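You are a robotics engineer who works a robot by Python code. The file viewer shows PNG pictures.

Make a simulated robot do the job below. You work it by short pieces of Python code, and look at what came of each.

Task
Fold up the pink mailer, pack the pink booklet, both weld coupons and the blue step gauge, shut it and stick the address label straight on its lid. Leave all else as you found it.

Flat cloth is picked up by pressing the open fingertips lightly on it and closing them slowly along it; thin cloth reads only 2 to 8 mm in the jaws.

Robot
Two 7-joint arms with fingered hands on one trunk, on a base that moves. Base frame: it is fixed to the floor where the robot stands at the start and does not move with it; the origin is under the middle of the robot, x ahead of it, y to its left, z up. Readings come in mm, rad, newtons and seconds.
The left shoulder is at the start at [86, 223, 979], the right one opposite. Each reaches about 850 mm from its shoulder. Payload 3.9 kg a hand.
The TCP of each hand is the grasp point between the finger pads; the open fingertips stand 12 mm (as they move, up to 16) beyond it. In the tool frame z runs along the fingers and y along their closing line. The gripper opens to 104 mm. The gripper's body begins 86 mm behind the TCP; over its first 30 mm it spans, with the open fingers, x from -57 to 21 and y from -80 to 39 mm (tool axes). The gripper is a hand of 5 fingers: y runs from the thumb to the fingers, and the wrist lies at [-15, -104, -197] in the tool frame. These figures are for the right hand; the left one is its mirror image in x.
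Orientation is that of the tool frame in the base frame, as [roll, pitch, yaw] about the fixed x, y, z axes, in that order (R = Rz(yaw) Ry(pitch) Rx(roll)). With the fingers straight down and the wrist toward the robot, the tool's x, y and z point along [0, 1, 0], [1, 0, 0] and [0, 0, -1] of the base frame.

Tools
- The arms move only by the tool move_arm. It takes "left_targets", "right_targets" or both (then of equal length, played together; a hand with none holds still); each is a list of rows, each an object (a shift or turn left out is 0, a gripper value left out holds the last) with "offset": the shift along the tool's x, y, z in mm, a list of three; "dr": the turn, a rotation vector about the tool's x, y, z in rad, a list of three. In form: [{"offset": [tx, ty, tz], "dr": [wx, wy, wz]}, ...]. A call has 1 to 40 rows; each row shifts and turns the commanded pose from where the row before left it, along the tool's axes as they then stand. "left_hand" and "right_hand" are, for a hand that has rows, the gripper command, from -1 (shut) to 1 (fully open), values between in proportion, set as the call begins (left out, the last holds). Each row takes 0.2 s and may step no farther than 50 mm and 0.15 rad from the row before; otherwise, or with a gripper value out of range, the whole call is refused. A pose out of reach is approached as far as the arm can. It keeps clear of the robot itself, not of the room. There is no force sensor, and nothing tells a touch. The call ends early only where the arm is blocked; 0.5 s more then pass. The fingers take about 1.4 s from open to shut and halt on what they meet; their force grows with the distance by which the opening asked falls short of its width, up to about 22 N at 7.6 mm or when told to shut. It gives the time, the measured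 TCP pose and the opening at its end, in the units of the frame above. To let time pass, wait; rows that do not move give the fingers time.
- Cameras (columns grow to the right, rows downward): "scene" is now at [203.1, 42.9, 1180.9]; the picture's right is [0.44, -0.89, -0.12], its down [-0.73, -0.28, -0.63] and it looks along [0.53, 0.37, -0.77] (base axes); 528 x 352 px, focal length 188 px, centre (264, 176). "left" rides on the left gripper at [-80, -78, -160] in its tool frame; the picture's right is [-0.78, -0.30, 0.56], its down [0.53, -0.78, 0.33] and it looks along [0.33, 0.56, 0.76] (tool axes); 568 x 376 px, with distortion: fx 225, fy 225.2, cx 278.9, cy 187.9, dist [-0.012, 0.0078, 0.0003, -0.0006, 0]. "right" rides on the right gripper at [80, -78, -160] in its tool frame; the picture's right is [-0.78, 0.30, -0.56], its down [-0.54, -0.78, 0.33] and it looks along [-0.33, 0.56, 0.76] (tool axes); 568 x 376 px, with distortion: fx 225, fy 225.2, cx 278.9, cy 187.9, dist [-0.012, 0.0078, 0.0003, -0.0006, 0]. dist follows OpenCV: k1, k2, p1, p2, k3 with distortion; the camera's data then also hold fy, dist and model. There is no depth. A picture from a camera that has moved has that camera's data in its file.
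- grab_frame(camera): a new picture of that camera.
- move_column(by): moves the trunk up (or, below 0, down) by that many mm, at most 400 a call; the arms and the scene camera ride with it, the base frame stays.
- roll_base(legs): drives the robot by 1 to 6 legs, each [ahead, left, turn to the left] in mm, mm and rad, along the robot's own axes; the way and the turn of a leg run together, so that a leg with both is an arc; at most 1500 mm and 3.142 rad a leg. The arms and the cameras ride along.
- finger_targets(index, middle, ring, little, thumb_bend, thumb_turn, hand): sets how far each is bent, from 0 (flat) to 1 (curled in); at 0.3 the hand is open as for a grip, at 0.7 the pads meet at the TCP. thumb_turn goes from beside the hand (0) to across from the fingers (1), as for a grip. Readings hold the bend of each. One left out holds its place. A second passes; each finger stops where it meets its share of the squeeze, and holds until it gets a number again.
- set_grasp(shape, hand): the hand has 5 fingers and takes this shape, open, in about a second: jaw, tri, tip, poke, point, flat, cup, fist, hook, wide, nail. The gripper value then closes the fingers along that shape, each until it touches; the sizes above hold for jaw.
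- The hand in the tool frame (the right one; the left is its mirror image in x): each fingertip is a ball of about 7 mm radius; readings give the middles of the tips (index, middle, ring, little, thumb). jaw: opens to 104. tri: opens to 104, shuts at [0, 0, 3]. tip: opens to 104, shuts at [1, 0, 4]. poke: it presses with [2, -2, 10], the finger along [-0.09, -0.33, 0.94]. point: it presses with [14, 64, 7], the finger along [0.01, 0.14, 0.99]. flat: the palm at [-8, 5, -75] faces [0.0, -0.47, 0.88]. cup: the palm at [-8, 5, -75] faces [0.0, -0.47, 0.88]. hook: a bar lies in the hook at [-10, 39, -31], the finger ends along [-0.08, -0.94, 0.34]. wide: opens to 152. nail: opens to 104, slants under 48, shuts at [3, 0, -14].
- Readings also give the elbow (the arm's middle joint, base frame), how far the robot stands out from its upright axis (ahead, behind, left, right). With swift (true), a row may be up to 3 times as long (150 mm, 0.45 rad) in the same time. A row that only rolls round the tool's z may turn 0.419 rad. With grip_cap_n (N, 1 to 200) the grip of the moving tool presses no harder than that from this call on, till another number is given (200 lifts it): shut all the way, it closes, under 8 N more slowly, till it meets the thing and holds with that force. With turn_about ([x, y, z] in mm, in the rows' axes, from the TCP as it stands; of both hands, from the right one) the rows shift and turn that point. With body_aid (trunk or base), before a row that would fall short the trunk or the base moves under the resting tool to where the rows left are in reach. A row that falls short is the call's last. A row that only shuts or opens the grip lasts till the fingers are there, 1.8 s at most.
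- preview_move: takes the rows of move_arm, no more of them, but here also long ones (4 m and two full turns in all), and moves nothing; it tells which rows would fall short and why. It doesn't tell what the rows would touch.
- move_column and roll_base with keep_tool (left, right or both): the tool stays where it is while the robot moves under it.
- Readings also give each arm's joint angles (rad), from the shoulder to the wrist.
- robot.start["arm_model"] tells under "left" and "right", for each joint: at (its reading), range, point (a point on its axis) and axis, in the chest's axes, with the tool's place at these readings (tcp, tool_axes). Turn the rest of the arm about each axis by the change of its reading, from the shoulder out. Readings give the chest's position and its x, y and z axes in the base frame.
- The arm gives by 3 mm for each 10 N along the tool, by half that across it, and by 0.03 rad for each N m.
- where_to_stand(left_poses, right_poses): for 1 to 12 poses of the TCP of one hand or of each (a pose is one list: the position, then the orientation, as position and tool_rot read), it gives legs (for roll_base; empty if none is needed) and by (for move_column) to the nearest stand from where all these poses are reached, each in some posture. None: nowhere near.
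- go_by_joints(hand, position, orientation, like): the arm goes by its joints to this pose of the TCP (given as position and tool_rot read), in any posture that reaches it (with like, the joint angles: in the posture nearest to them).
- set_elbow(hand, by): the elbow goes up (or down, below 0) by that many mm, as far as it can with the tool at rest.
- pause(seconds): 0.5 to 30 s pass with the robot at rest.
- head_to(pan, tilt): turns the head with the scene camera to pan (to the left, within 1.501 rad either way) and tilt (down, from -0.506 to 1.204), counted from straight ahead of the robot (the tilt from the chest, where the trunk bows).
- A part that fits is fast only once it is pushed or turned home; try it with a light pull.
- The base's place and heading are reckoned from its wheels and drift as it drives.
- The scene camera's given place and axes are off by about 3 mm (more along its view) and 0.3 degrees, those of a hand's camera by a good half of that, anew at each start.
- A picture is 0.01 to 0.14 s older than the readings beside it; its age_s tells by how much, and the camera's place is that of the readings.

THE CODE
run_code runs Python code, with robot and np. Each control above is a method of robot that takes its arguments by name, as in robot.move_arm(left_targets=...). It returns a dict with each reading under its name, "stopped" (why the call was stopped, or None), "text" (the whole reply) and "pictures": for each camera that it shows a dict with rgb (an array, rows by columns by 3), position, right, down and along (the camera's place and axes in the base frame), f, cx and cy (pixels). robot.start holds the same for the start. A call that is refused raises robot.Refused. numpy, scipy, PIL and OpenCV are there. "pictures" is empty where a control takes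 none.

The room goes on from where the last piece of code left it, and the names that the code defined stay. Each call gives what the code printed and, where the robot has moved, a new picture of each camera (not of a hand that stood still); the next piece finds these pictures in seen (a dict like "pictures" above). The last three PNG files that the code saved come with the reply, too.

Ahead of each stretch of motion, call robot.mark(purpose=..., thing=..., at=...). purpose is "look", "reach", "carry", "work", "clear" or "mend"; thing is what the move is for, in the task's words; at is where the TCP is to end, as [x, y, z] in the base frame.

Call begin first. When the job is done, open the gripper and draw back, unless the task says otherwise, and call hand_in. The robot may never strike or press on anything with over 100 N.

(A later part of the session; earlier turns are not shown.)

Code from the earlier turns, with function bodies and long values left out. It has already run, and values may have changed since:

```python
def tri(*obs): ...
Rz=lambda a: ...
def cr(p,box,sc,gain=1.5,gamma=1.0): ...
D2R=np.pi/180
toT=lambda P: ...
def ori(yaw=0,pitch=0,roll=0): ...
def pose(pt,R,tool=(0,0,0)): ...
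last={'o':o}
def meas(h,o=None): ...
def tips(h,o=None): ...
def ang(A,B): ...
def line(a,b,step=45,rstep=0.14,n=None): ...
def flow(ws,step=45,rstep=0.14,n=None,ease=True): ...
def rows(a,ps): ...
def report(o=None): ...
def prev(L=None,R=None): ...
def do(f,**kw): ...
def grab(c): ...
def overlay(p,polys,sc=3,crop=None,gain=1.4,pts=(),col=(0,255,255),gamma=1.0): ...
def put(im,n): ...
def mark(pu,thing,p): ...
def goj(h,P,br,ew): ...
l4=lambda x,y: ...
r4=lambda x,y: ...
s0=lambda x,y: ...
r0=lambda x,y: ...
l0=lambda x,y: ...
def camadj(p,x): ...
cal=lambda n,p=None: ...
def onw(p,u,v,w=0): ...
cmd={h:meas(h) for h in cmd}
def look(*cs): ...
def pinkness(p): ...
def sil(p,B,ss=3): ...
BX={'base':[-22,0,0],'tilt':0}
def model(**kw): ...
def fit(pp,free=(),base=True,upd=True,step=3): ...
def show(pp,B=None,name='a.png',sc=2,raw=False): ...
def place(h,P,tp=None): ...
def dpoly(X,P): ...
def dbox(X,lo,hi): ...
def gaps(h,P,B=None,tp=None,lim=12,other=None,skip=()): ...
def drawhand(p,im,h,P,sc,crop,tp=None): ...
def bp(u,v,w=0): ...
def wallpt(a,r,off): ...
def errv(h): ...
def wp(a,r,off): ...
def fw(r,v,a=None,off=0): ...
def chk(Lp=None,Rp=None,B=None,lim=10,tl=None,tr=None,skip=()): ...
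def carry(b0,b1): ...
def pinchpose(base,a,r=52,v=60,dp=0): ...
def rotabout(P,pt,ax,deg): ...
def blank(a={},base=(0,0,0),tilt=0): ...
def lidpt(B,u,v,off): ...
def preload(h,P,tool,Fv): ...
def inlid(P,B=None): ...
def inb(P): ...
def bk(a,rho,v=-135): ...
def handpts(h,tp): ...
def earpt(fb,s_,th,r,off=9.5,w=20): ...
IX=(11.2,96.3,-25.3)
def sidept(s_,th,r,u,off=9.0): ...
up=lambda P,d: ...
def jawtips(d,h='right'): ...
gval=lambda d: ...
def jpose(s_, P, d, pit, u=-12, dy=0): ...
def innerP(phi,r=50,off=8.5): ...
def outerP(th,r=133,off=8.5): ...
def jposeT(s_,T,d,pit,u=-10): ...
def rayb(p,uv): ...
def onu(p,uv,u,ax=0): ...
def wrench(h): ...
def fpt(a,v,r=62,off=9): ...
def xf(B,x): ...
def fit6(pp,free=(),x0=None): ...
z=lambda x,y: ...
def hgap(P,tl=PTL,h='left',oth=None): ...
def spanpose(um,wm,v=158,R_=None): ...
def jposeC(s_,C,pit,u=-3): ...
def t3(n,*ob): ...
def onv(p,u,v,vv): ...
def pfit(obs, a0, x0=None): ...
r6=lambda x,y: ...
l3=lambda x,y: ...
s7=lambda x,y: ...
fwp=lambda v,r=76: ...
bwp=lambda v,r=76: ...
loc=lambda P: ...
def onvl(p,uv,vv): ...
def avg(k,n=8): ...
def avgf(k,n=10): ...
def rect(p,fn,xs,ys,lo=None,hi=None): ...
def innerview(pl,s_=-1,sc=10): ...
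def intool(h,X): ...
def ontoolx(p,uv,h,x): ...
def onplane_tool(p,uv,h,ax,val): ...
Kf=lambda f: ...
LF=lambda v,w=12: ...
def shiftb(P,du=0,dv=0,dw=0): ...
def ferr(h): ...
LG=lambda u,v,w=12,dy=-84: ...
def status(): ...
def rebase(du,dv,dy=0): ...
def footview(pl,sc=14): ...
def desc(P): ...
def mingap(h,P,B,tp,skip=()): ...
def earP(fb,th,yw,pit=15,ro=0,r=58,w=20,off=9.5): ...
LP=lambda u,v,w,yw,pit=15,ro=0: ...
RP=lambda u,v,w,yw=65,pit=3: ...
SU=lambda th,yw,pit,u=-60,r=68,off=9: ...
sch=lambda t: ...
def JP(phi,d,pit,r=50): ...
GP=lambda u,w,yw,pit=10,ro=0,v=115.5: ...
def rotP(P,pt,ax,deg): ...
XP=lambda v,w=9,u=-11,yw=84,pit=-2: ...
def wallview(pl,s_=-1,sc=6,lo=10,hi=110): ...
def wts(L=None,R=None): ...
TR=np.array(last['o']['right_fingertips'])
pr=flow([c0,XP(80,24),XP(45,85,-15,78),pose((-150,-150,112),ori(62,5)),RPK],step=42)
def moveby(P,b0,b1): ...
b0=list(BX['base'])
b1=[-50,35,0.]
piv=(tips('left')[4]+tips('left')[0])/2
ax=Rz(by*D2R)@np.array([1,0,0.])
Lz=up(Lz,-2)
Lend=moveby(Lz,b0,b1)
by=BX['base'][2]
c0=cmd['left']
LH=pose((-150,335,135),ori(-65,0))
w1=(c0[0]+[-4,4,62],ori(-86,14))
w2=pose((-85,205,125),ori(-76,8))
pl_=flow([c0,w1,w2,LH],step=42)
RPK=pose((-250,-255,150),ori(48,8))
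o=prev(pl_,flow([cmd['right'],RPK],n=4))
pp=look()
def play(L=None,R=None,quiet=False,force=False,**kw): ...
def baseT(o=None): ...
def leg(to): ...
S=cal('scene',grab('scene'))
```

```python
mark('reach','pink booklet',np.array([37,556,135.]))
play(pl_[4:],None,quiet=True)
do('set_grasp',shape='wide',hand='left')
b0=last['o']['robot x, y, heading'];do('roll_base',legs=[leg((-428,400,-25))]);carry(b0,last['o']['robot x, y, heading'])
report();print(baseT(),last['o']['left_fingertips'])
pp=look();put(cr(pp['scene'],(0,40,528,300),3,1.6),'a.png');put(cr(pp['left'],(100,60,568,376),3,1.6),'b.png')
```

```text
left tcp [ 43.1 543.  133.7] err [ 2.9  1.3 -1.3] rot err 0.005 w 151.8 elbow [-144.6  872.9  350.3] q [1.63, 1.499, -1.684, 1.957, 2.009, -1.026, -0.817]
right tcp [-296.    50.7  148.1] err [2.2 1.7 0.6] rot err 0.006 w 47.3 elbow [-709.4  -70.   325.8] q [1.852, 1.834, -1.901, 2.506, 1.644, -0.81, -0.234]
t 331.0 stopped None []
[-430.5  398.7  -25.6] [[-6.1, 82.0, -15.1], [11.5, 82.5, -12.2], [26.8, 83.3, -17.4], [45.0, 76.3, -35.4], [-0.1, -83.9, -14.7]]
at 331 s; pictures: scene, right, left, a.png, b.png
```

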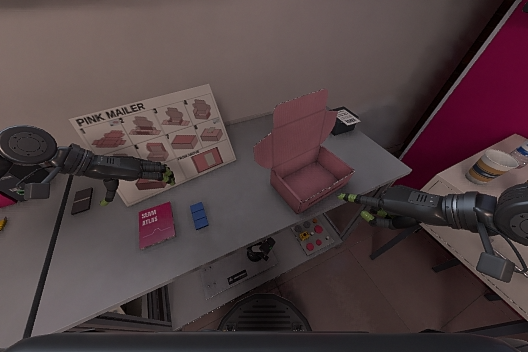

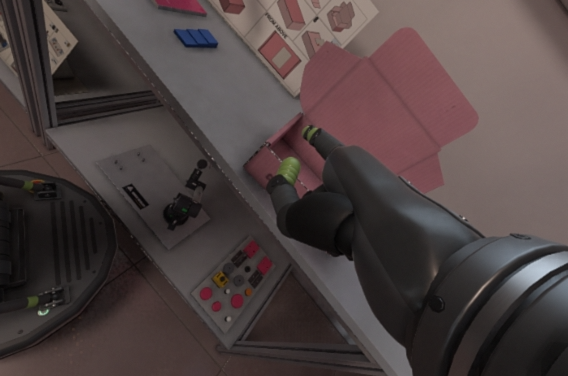

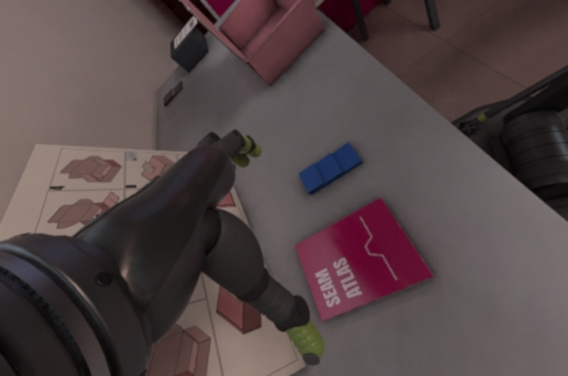

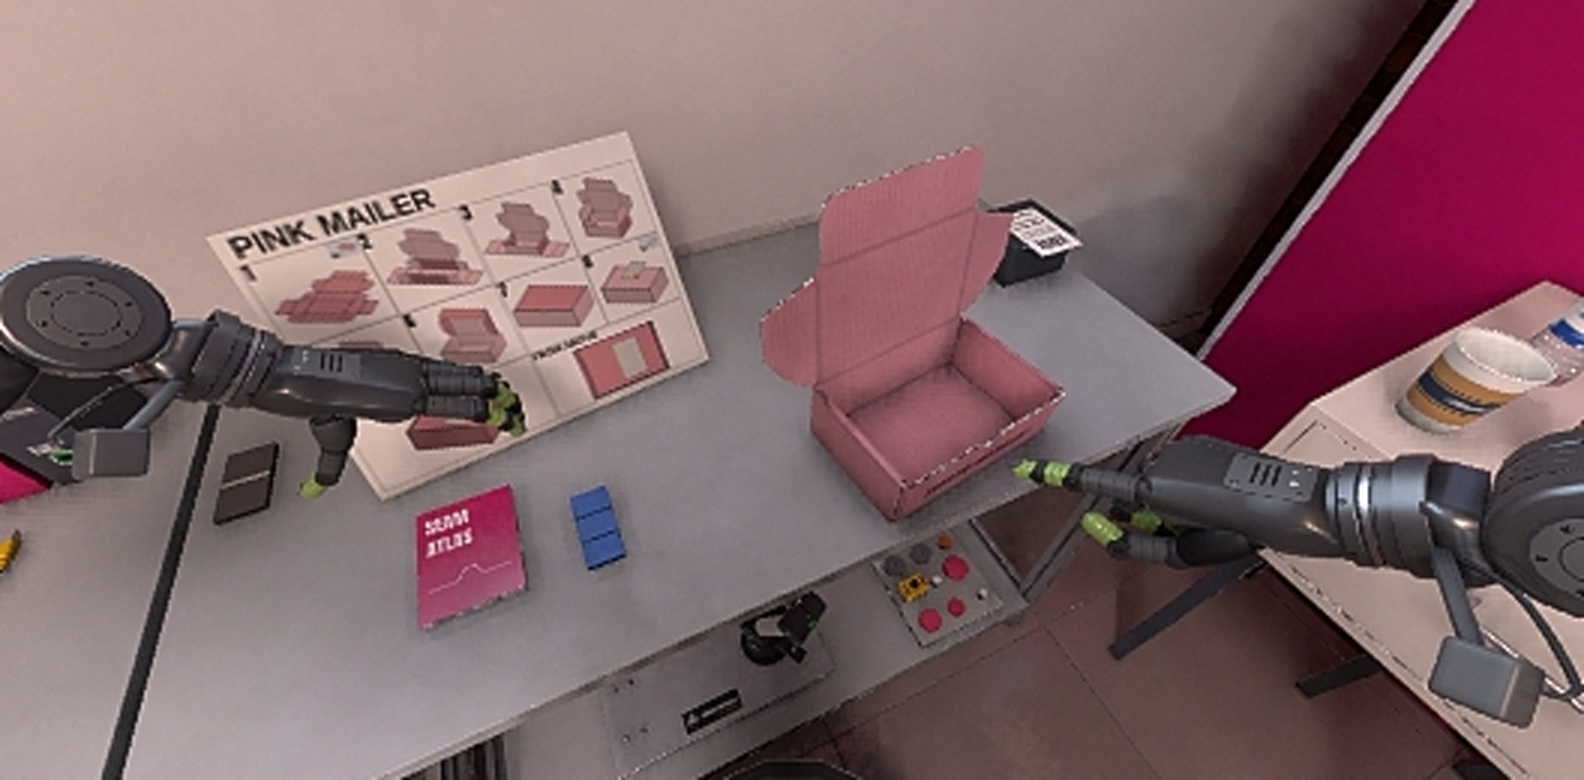

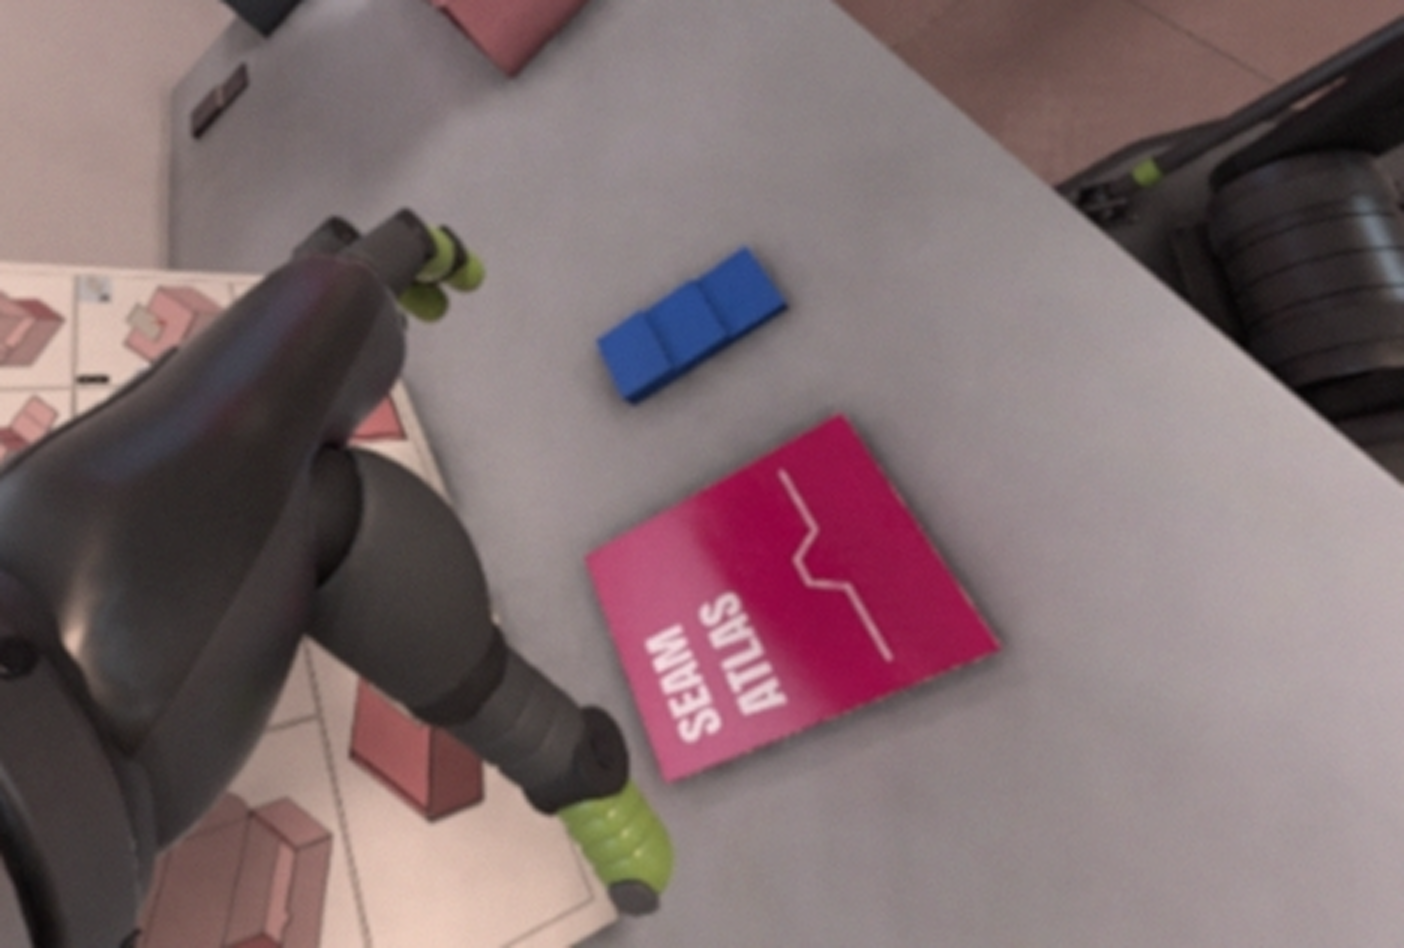

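```python
Ll=avgf('left');Ss=avgf('scene');Rr=avgf('right')
put(cr(Ss,(60,175,220,260),9,1.8),'a.png')
l3=lambda x,y:(100+x/3,60+y/3);s3=lambda x,y:(x/3,40+y/3)
for n,a,b in(('BR',(584,555),(510,485)),('FR',(842,413),(527,587)),('FL',(1001,648),(418,626)),('BL',(668,784),(417,513))):
    X,e=tri((Ll,*l3(*a)),(Ss,*s3(*b)));print(n,toT(X).round(1),e.round(1),[onw(Ll,*l3(*a),w).round(1).tolist() for w in(4,8)])
fit({'left':Ll,'scene':Ss,'right':Rr},['b'])
put(cr(Ll,(280,130,450,330),6,1.8),'b.png')
```

```text
BR [ 97.8 509.6   8.8] [1.3 1.3] [[101.3, 506.9, 4.0], [99.4, 508.5, 8.0]]
FR [-35.3 511.    6.1] [1.1 1.1] [[-34.5, 509.4, 4.0], [-34.6, 510.9, 8.0]]
FL [-34.1 609.9  11.7] [0.6 0.6] [[-33.7, 609.1, 4.0], [-33.7, 609.3, 8.0]]
BL [100.2 608.    9.8] [1.6 1.6] [[101.5, 608.7, 4.0], [99.6, 608.9, 8.0]]
base [-38.4  27.9   7.8] tilt 0 {'f': 86.0, 'fl': 0.0, 'b': 86.4, 'lid': -0.6, 'ebR': 90.0, 'efR': 90.0, 'oR': 90.0, 'iR': 180.0, 'ebL': 88.0, 'efL': 88.0, 'oL': 90.0, 'iL': 180.0}
at 331 s; pictures: a.png, b.png
```

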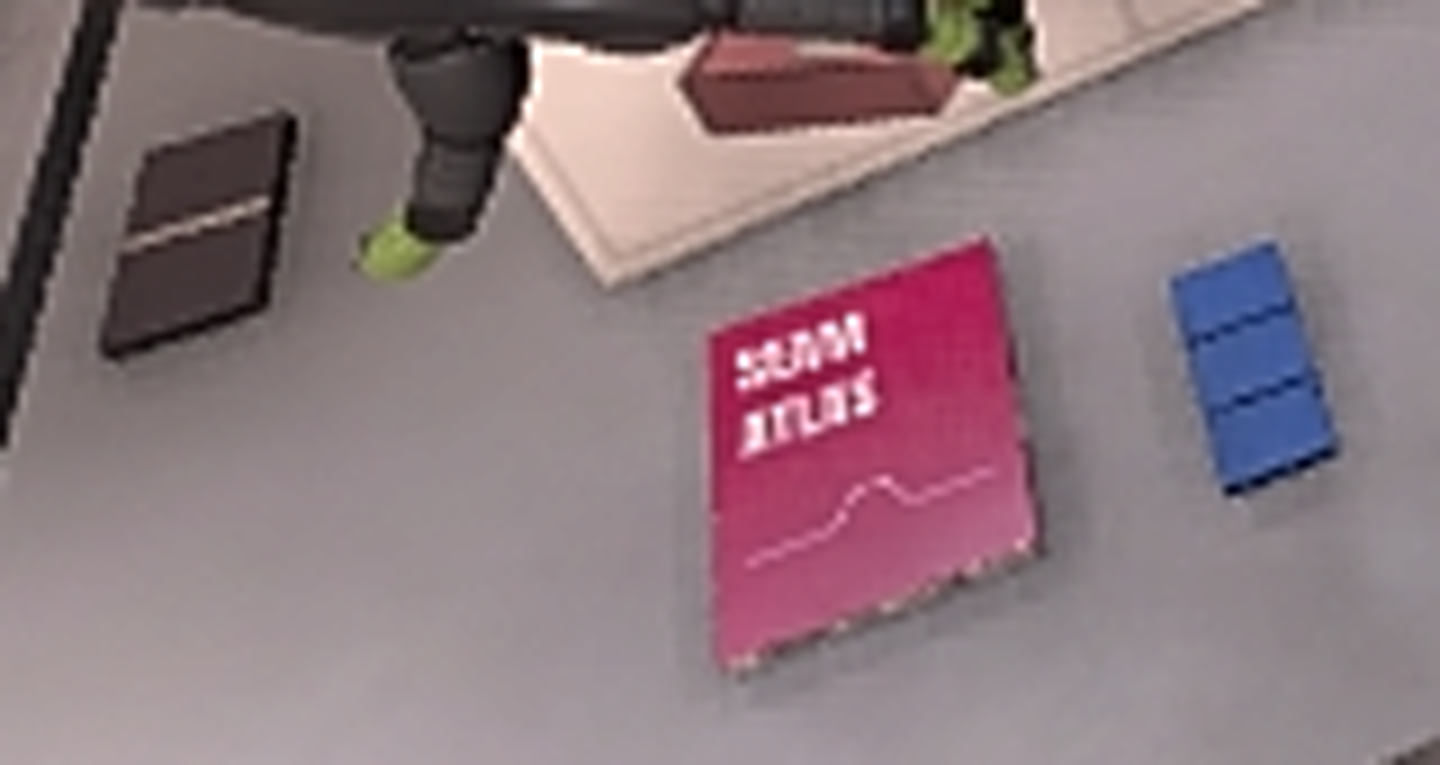

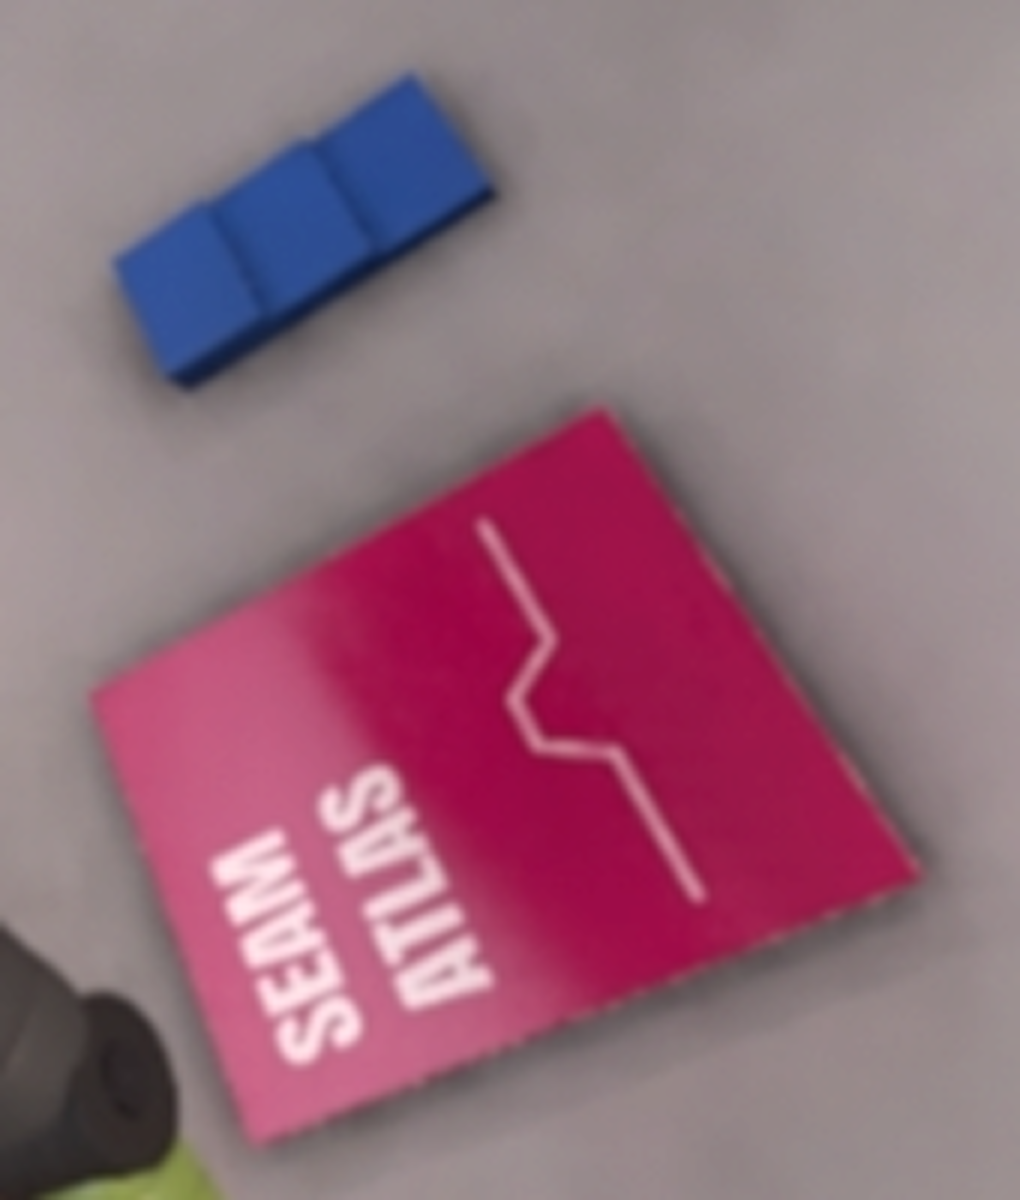

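```python
wv=lambda op:2*op/152-1
GB=(np.array([28.,559.3,7.3]),ori(-90.5,1))
mark('reach','pink booklet',GB)
play(flow([cmd['left'],up(GB,45),up(GB,8)],step=40),None,left_hand=wv(124),grip_cap_n=15,quiet=True)
m=meas('left');print(m[0],m[0]-cmd['left'][0],[t.round(1) for t in tips('left')],last['o']['left_width'])
Ll=avgf('left',4);BK=np.array([[99.5,508.7,5],[-34.5,510,5],[-33.7,609.2,5],[100.5,608.8,5]])
put(overlay(Ll,[BK],2.5,(100,60,568,376),1.7),'a.png')
```

```text
[ 29.6 557.3  10.3] [ 1.6 -2.  -5. ] [array([ 22.4, 489.5,  14.6]), array([ 39.8, 487.5,  14.5]), array([ 56.4, 487.2,  17.8]), array([ 72.6, 492.1,  37.9]), array([ 30.4, 626.6,  12.3])] 124.2
at 332 s; pictures: scene, left, a.png
```

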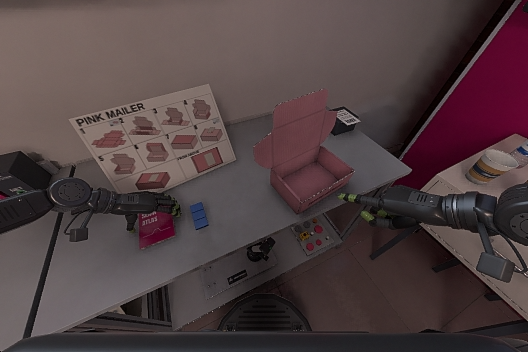

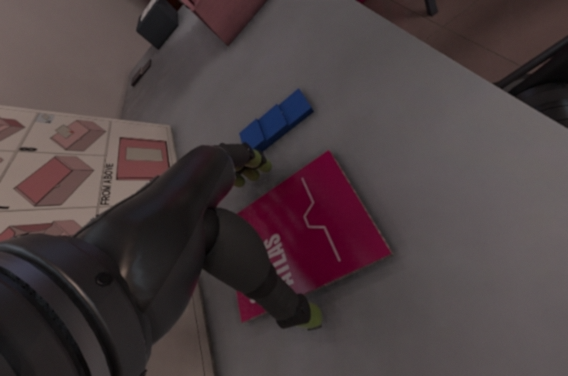

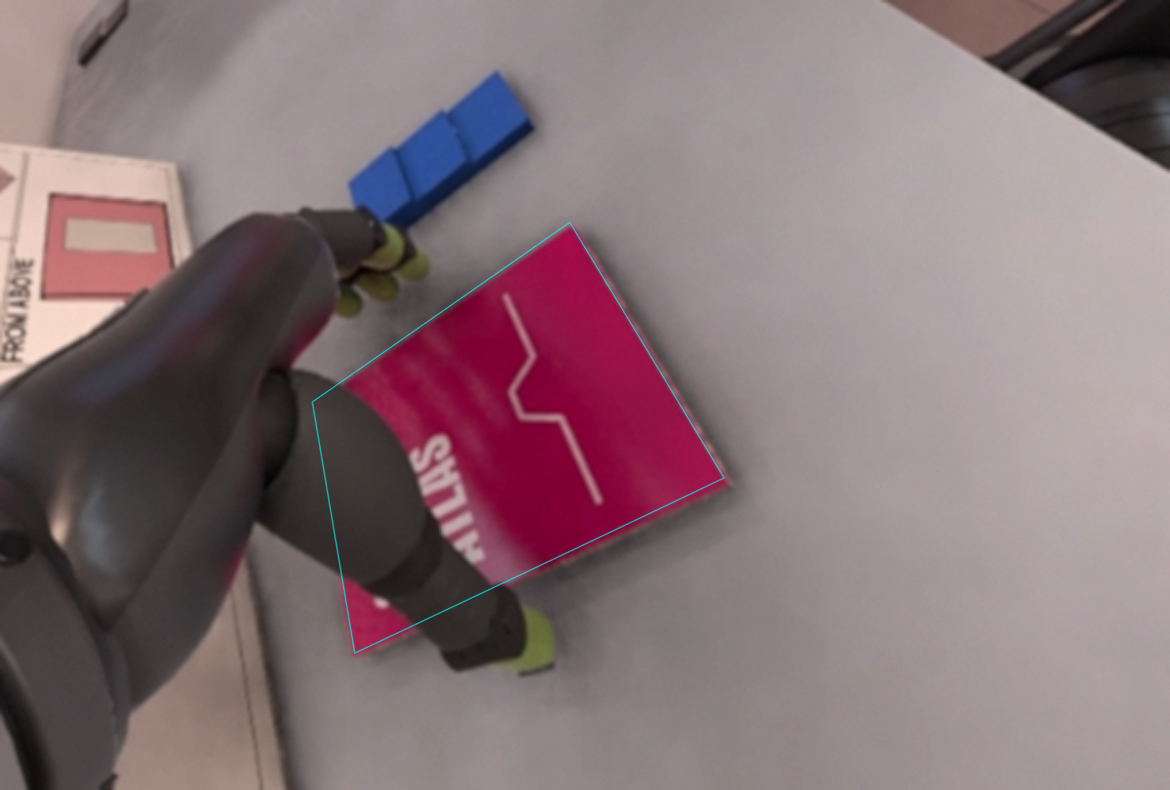

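```python
g=robot.grab_frame(camera='left');print([k for k in g][:8]); 
if 'left_position' in g: print(meas('left',g)[0])
cpos=toT(Ll['position']);m=meas('left');print('tcp from cam',(cpos-m[1]@np.array([-80,-78,-160.])).round(1))
G2=(cmd['left'][0]+[-1,2,-4.5],cmd['left'][1])
play([G2],None,quiet=True);print(meas('left')[0],[t.round(1) for t in tips('left')])
```

```text
['stopped', 'text', 'taken', 'pictures']
tcp from cam [ 30.8 558.4  11.6]
[ 28.7 559.9   7.7] [array([ 21.6, 492.1,  12. ]), array([ 39. , 490.1,  11.9]), array([ 55.6, 489.8,  15.2]), array([ 71.8, 494.7,  35.3]), array([ 30.1, 630.2,   9.8])]
at 333 s; pictures: scene
```

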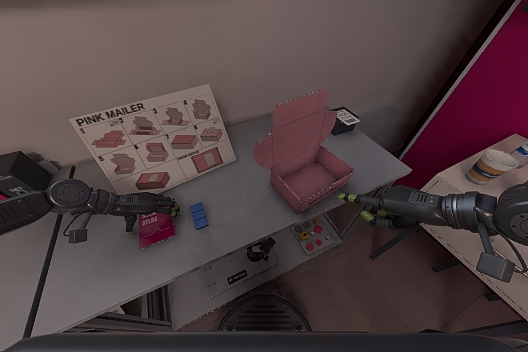

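```python
play([G2],None,left_hand=-1,quiet=True);print(meas('left')[0],[t.round(1) for t in tips('left')],last['o']['left_width'],last['o']['time_s'])
Ll=avgf('left',4);put(overlay(Ll,[BK],2.5,(100,60,568,376),1.7),'a.png')
```

```text
[ 30.  560.1   8.6] [array([ 23.6, 509.1,   5.3]), array([ 40.1, 507.8,   6.5]), array([ 57. , 509.8,   9.2]), array([ 72.7, 515.8,  22.6]), array([ 30.4, 618.5,   5.6])] 96.5 335.4
at 335 s; pictures: scene, left, a.png
```

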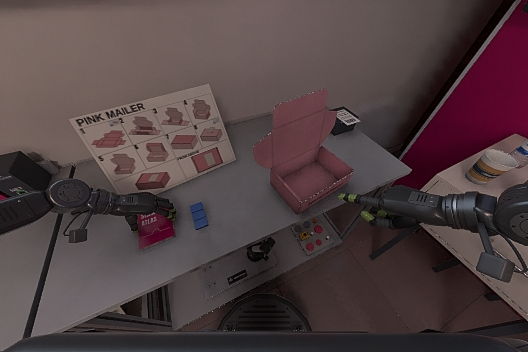

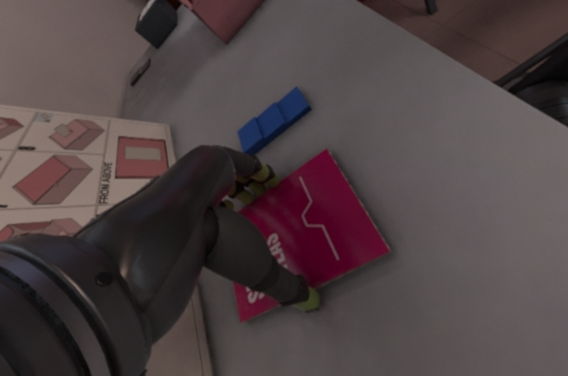

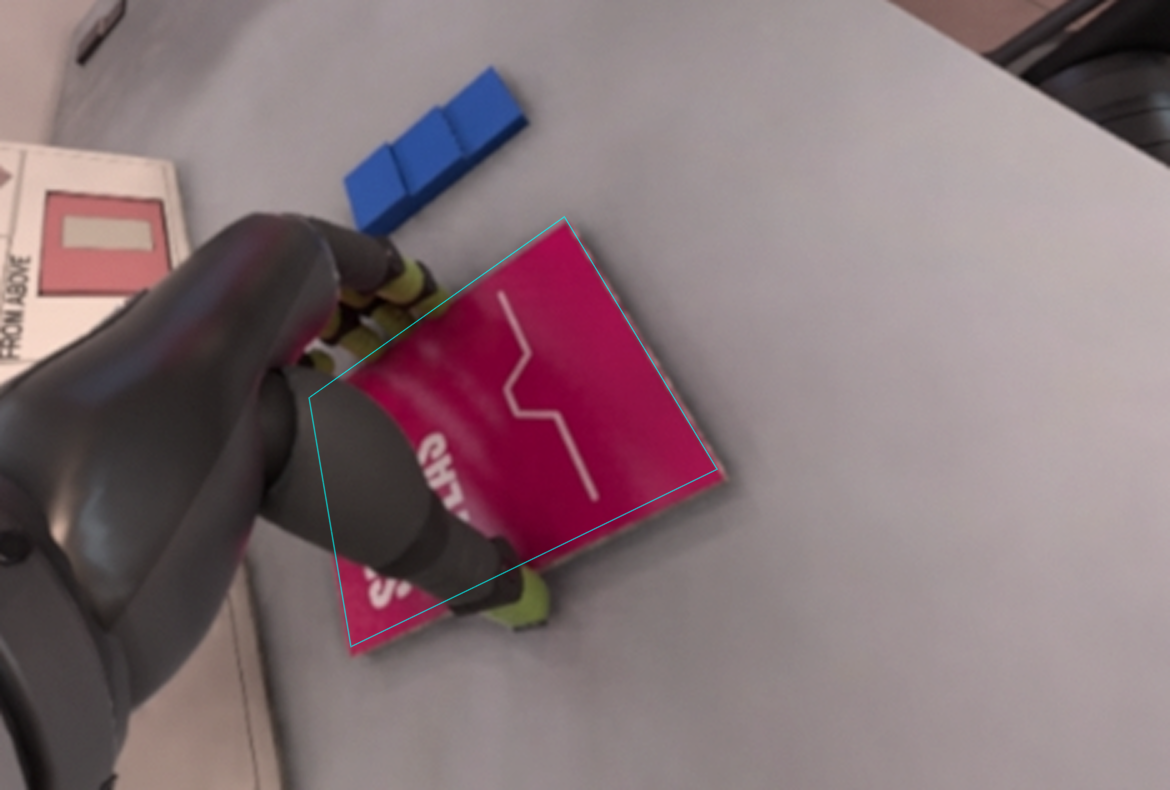

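```python
mb=meas('left');BKc=np.array([33.,561.3,-2.5]);BKt=mb[1].T@(BKc-mb[0]);BKl=(BK+[0,1.5,0]-mb[0])@mb[1];by=BX['base'][2]
PB=lambda u,v,w:pose(bp(u,v,w),Rz((by+0.3)*D2R)@mb[1],BKt)
mark('carry','pink booklet',PB(3,0,0))
play([up(G2,8),up(G2,20),up(G2,36)],None,quiet=True);m=meas('left');print(m[0],last['o']['left_width'])
Ll=avgf('left',4);put(overlay(Ll,[BKl@m[1].T+m[0]],2.5,(100,60,568,376),1.7),'a.png')
```

```text
[ 30.7 563.2  44.7] 96.3
at 337 s; pictures: scene, left, a.png
```

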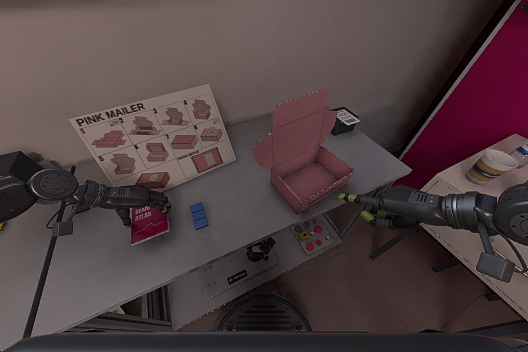

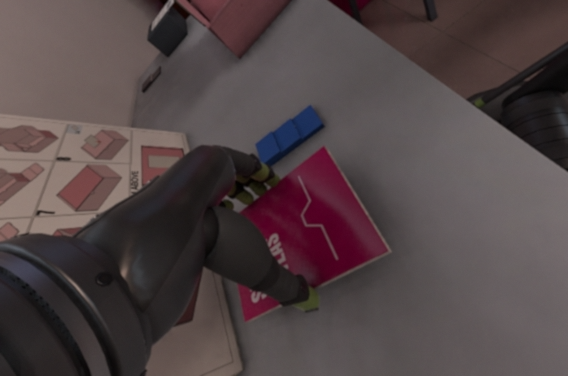

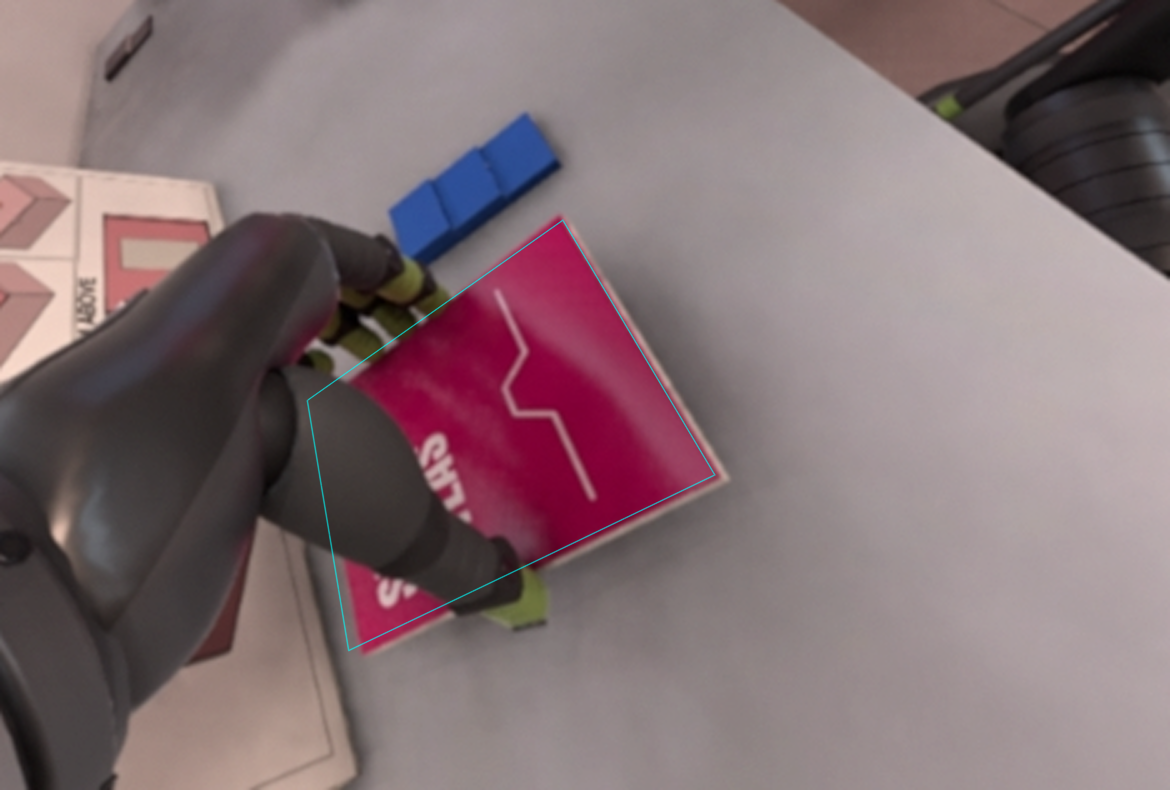

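```python
pl_=flow([cmd['left'],PB(8,420,85),PB(-12,230,112),PB(-8,60,112),PB(-1,0,96)],step=45)
chk(pl_,None,model(),10);print(len(pl_))
play(pl_,None,quiet=True,grip_cap_n=20);m=meas('left');print(inb(m[0]+m[1]@BKt).round(1),last['o']['left_width'])
pp=look();fit(pp,['b'],upd=False);B=model();B['bk']=BKl@m[1].T+m[0];show(pp,B,'a.png')
```

```text
16
[ 1.5  1.8 92.3] 16.7
base [-37.6  28.7   7.7] tilt 0 {'f': 86.0, 'fl': 0.0, 'b': 87.2, 'lid': -0.6, 'ebR': 90.0, 'efR': 90.0, 'oR': 90.0, 'iR': 180.0, 'ebL': 88.0, 'efL': 88.0, 'oL': 90.0, 'iL': 180.0}
at 341 s; pictures: scene, left, a.png
```

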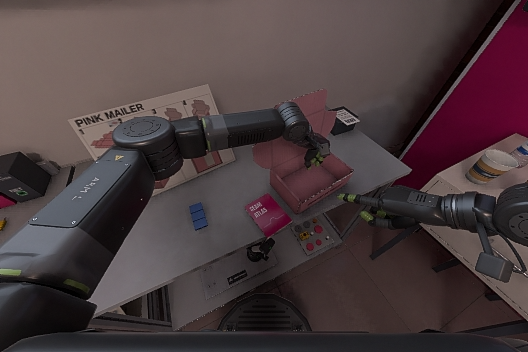

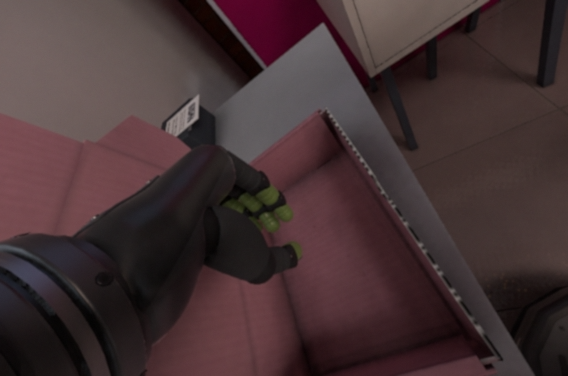

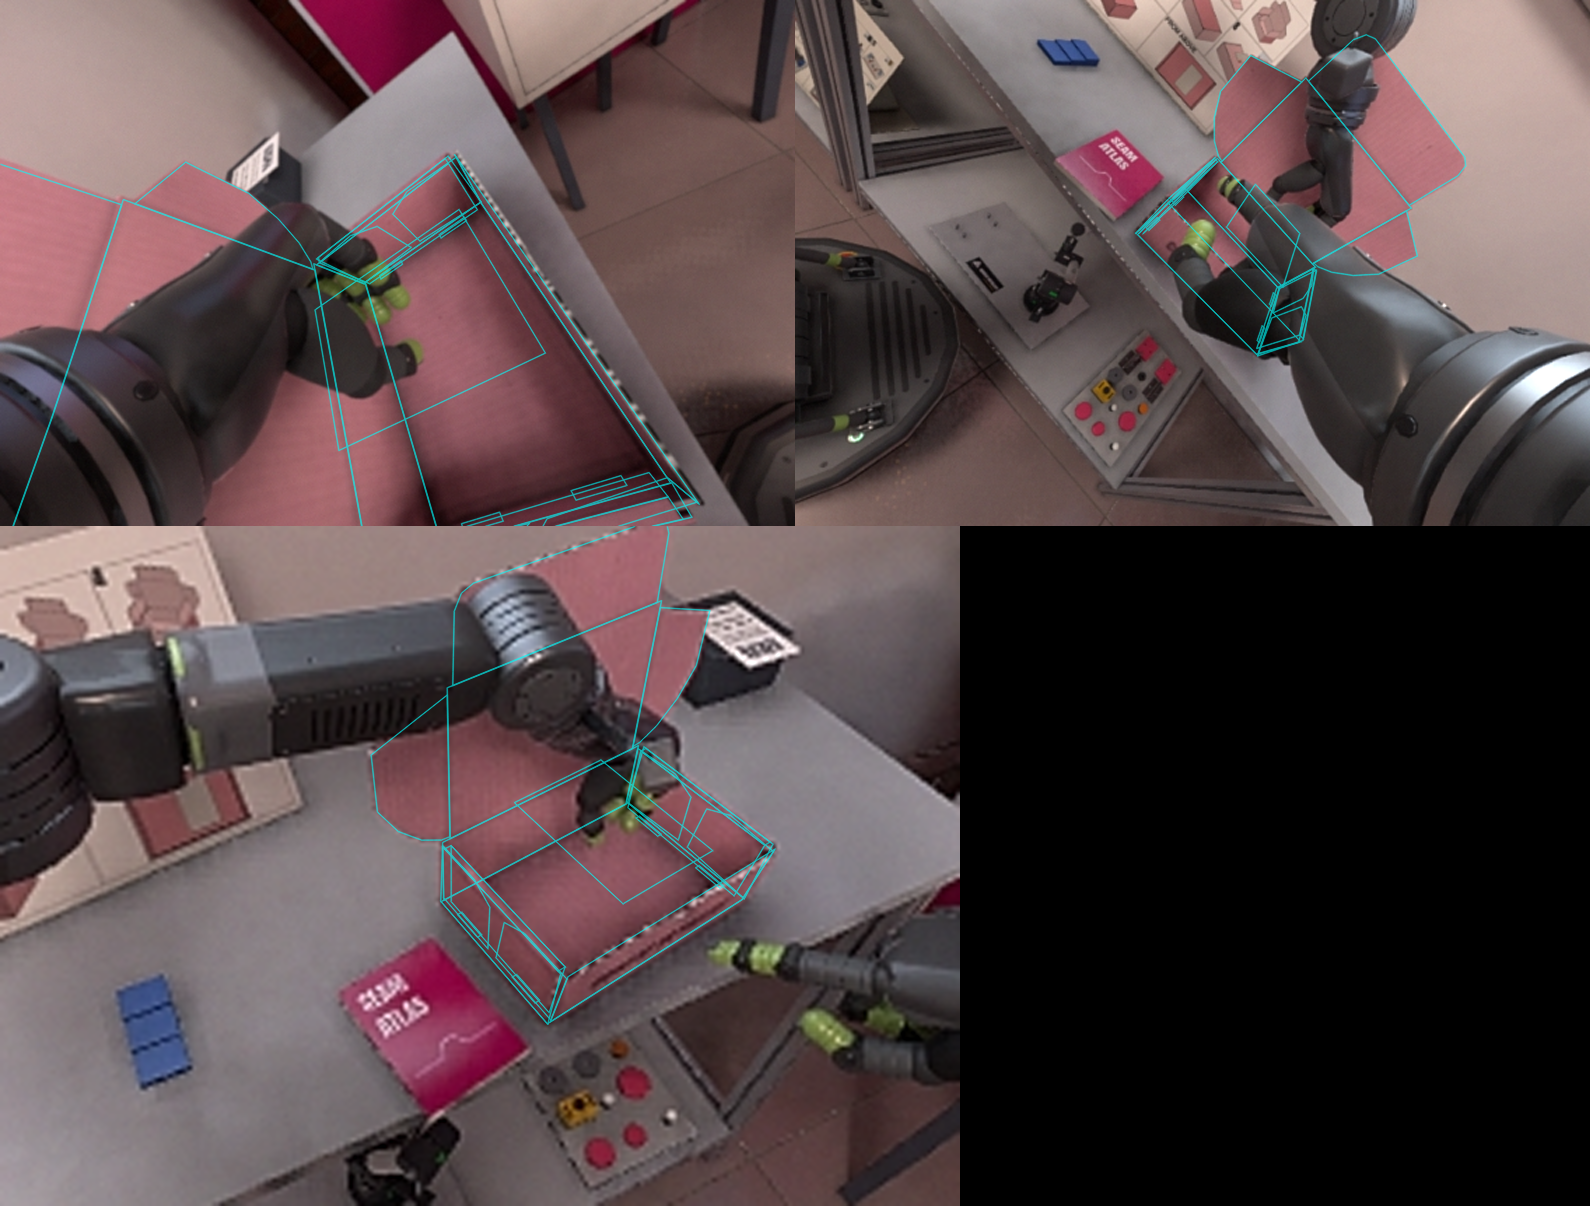

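```python
Ss=avgf('scene');Rr=avgf('right')
put(cr(Ss,(235,185,305,245),14,1.9),'a.png');put(cr(Rr,(175,80,275,170),11,1.9),'b.png')
for p in(Ss,Rr): print(toT(p['position']).round(0))
```

```text
[-365.  365.  555.]
[-421.   81.  296.]
at 341 s; pictures: a.png, b.png
```

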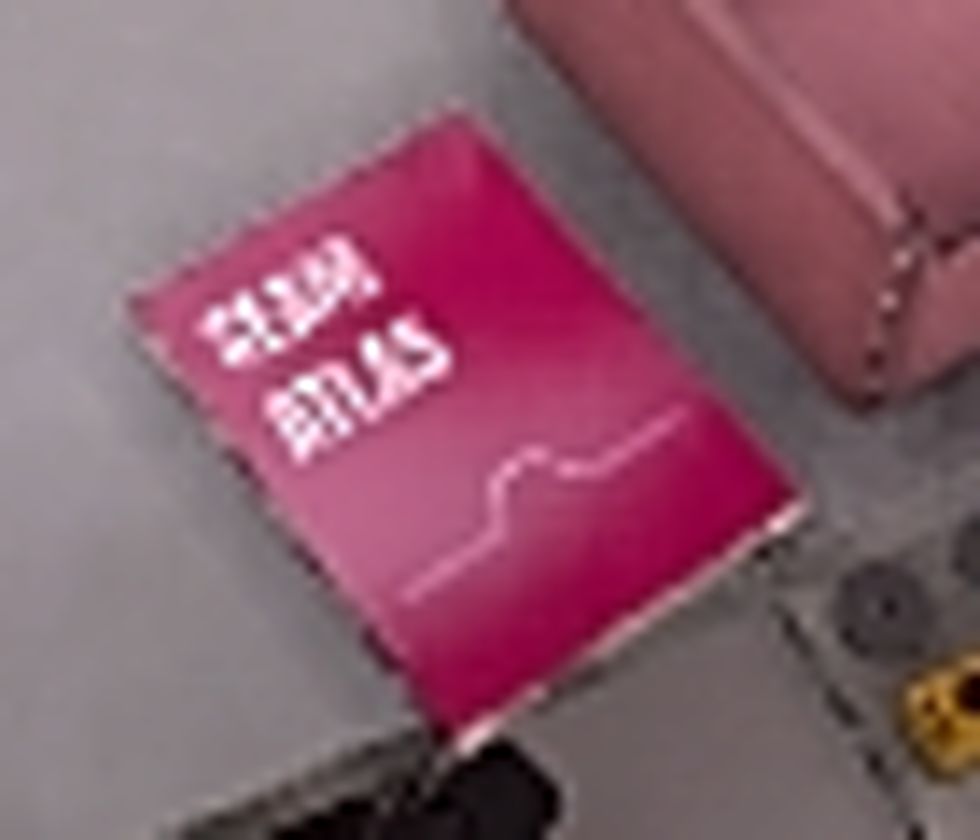

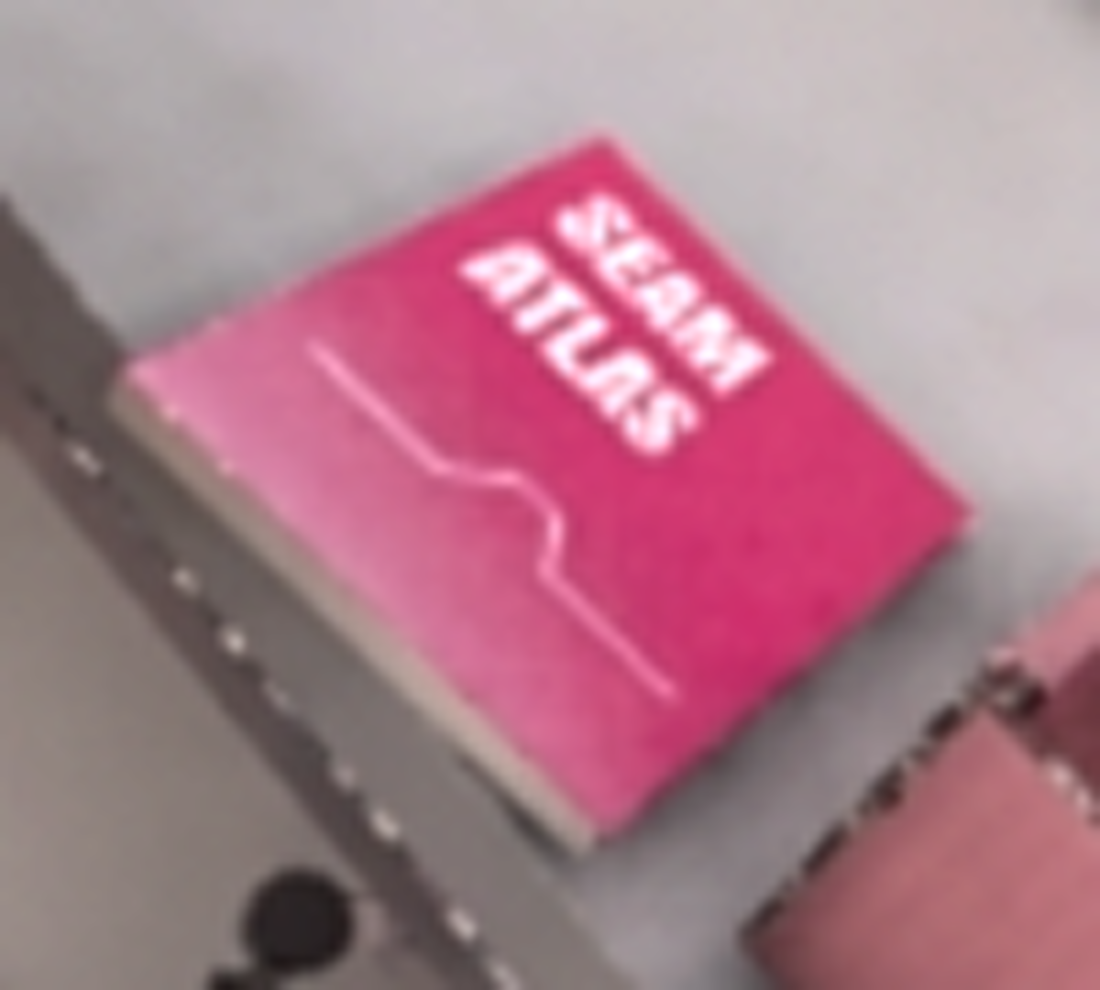

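```python
s14=lambda x,y:(235+x/14,185+y/14);r11=lambda x,y:(175+x/11,80+y/11)
Q=[]
for n,a,b in(('BR',(457,105),(975,512)),('FR',(800,492),(600,838)),('FL',(450,742),(125,372)),('BL',(128,300),(603,132))):
    X,e=tri((Ss,*s14(*a)),(Rr,*r11(*b)));X=toT(X);Q.append(onw(Rr,*r11(*b),5.5));print(n,X.round(1),e.round(1),Q[-1].round(1),onw(Ss,*s14(*a),5.5).round(1))
Q=np.array(Q);print(np.linalg.norm(Q-np.roll(Q,1,0),axis=1))
def onuT(p,uv,u):
    a=onw(p,*uv,0);b=onw(p,*uv,50);return a+(b-a)*(u-a[0])/(b[0]-a[0])
t_=onw(Rr,*r11(350,595),5.5);print(t_,onuT(Rr,r11(325,618),t_[0]))
print('edge',onw(Rr,*r11(0,195),-2.5),onw(Rr,*r11(650,985),-2.5),onw(Ss,*s14(165,835),-2.5),onw(Ss,*s14(410,730),-2.5))
print('box wall',bp(-78,122),bp(78,122))
```

```text
BR [-14.3 186.4   7.2] [0.4 0.4] [-12.4 187.3   5.5] [-12.8 185.5   5.5]
FR [-145.2  163.3    4.1] [1.1 1.1] [-147.8  163.4    5.5] [-144.8  163.     5.5]
FL [-163.   261.5    5.8] [0.1 0.1] [-162.8  261.7    5.5] [-162.8  261.4    5.5]
BL [-32.3 283.9   8.4] [0.5 0.5] [-29.  286.1   5.5] [-30.  283.2   5.5]
[100.2 137.5  99.5 136.1]
[-156.1  215.7    5.5] [-156.1  217.2   -2.4]
edge [-152.4  301.5   -2.5] [-152.2  140.7   -2.5] [-151.8  323.7   -2.5] [-153.7  266.6   -2.5]
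box wall [-132.3  138.2    0. ] [ 22.3 159.4   0. ]
at 341 s; pictures: none, as the robot has not moved
```

```python
TR=np.array(last['o']['right_fingertips']);print(TR)
RX=lambda p,yw,pit:pose(p,ori(yw,pit),IX)
d0=np.array([-92,223.3,12.5]);d1=d0+[-28,26,0]
pr1=flow([cmd['right'],RX(d0+[-25,-15,70],28,0),RX(d0+[0,0,12],28,-6)],step=40)+[RX(d0+[0,0,1],28,-6),RX(d0+[0,0,-4],28,-6)]
pr2=line(RX(d0+[0,0,-4],28,-6),RX(d1+[0,0,-4],28,-6),n=4)+[RX(d1+[0,0,6],28,-6),RX(d1+[-8,0,18],28,-4)]
LH=(np.array([-62.,275,150]),ori(-80.3,2))
pl1=flow([cmd['left'],(np.array([-50.,130,150]),ori(-82,2)),LH],step=45)
WL=np.array([[-6.1,69,-3],[11.5,70,-2],[26.8,70,-6],[45,66,-26],[0,-70,-3.]])
chk(pl1,pr1,model(),10,tl=WL,tr=TR,skip=('table',));print('-');chk([LH],pr2,model(),10,tl=WL,tr=TR,skip=('table',))
print(len(pr1),len(pl1),[hgap(P,TR,'right',place('left',LH,WL))[0] for P in pr1+pr2]);o=prev(pl1,pr1+pr2)
```

```text
[[ 12.2  96.7 -24.9]
 [-10.2  -6.9 -57.1]
 [-25.5 -10.  -61.8]
 [-35.9  -9.8 -67.1]
 [ 21.7  36.6 -35.3]]
6 ['R:f-l1 2', 'R:efL-l1 3', 'R:oL-l1 -2', 'R:sL-l1 -1', 'R:iL-l1 4']
7 ['R:f-l2 1', 'R:efL-l1 -1', 'R:oL-l1 -3', 'R:sL-l1 -3', 'R:iL-l1 4']
8 ['R:f-l2 2', 'R:efL-l1 -3', 'R:oL-l1 -5', 'R:sL-l1 -5', 'R:iL-l1 1']
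9 ['R:f-palm 0', 'R:efL-l1 -4', 'R:oL-l1 -7', 'R:sL-l1 -7', 'R:iL-palm -1']
-
0 ['R:f-palm 2', 'R:efL-l1 3', 'R:oL-palm -1', 'R:sL-palm -0', 'R:iL-palm 5']
1 ['R:f-palm 8', 'R:efL-palm 10', 'R:oL-palm 7', 'R:sL-palm 8']
10 8 [162, 130, 102, 84, 77, 81, 86, 87, 94, 97, 101, 104, 107, 109, 104, 109]
right hand would fall short: row 1, 2 (row 1: joint 4 at its end (1 is at the shoulder); short by 11.0 mm and 0.017 rad; another posture of the arm reaches the last pose; with body_aid the robot looks for a place from which the rows are in reach)
left fingertips at the last pose, as now bent (base frame): [[343.0, 371.0, 1029.0], [357.0, 380.0, 1030.0], [373.0, 384.0, 1034.0], [385.0, 393.0, 1046.0], [338.0, 391.0, 1030.0]]
right fingertips at the last pose, as now bent (base frame): [[291.0, 331.0, 914.0], [242.0, 241.0, 953.0], [252.0, 229.0, 958.0], [260.0, 222.0, 963.0], [245.0, 293.0, 928.0]]
at 341 s; pictures: scene, left
```

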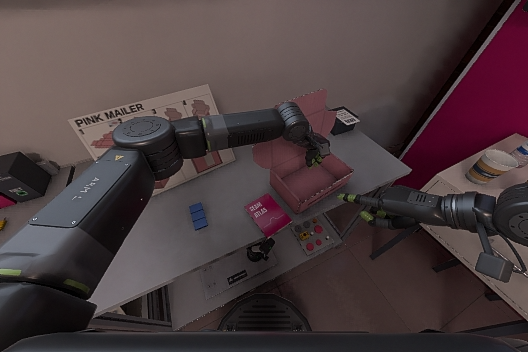

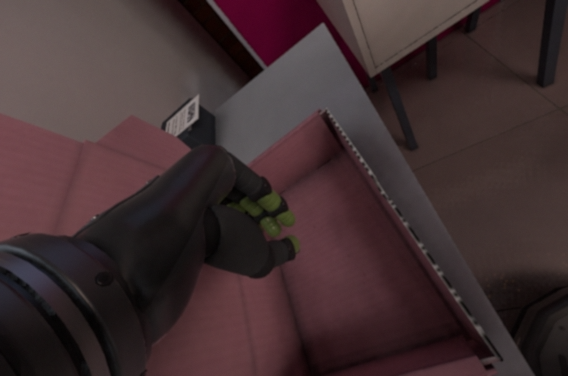

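```python
d0=np.array([-95,226,12.5]);d1=d0+[-28,26,0];YR=6
pr1=flow([cmd['right'],RX((-188,135,85),20,4),RX((-150,200,48),10,-2),RX(d0+[0,0,12],YR,-6)],step=40)+[RX(d0+[0,0,1],YR,-6),RX(d0+[0,0,-4],YR,-6)]
pr2=line(RX(d0+[0,0,-4],YR,-6),RX(d1+[0,0,-4],YR,-6),n=4)+[RX(d1+[0,0,6],YR,-6),RX(d1+[-8,0,18],YR,-4)]
chk(pl1,pr1,model(),10,tl=WL,tr=TR,skip=('table',));print('-');chk([LH],pr2,model(),10,tl=WL,tr=TR,skip=('table',))
o=prev(pl1,pr1+pr2)
if 'short' not in o['text']:
    mark('mend','pink booklet',RX(d0,YR,-6));play(pl1,pr1,left_hand=wv(124),quiet=True);print(tips('right')[0],last['o']['right_fingertips'][0],ferr('right'))
    mark('mend','pink booklet, over the edge',pr2[3]);play(None,pr2,quiet=True)
    pp=look();show(pp,None,'a.png',raw=True)
```

```text
-
right hand would fall short: row 4, 5, 6, 7, 15, 16, 17 (row 4: joint 4 at its end (1 is at the shoulder); short by 9.0 mm and 0.017 rad; another posture of the arm reaches the last pose; with body_aid the robot looks for a place from which the rows are in reach)
left fingertips at the last pose, as now bent (base frame): [[343.0, 371.0, 1029.0], [357.0, 380.0, 1030.0], [373.0, 384.0, 1034.0], [385.0, 393.0, 1046.0], [338.0, 391.0, 1030.0]]
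right fingertips at the last pose, as now bent (base frame): [[288.0, 333.0, 913.0], [208.0, 268.0, 953.0], [213.0, 253.0, 958.0], [218.0, 244.0, 963.0], [230.0, 315.0, 928.0]]
at 341 s; pictures: scene
```

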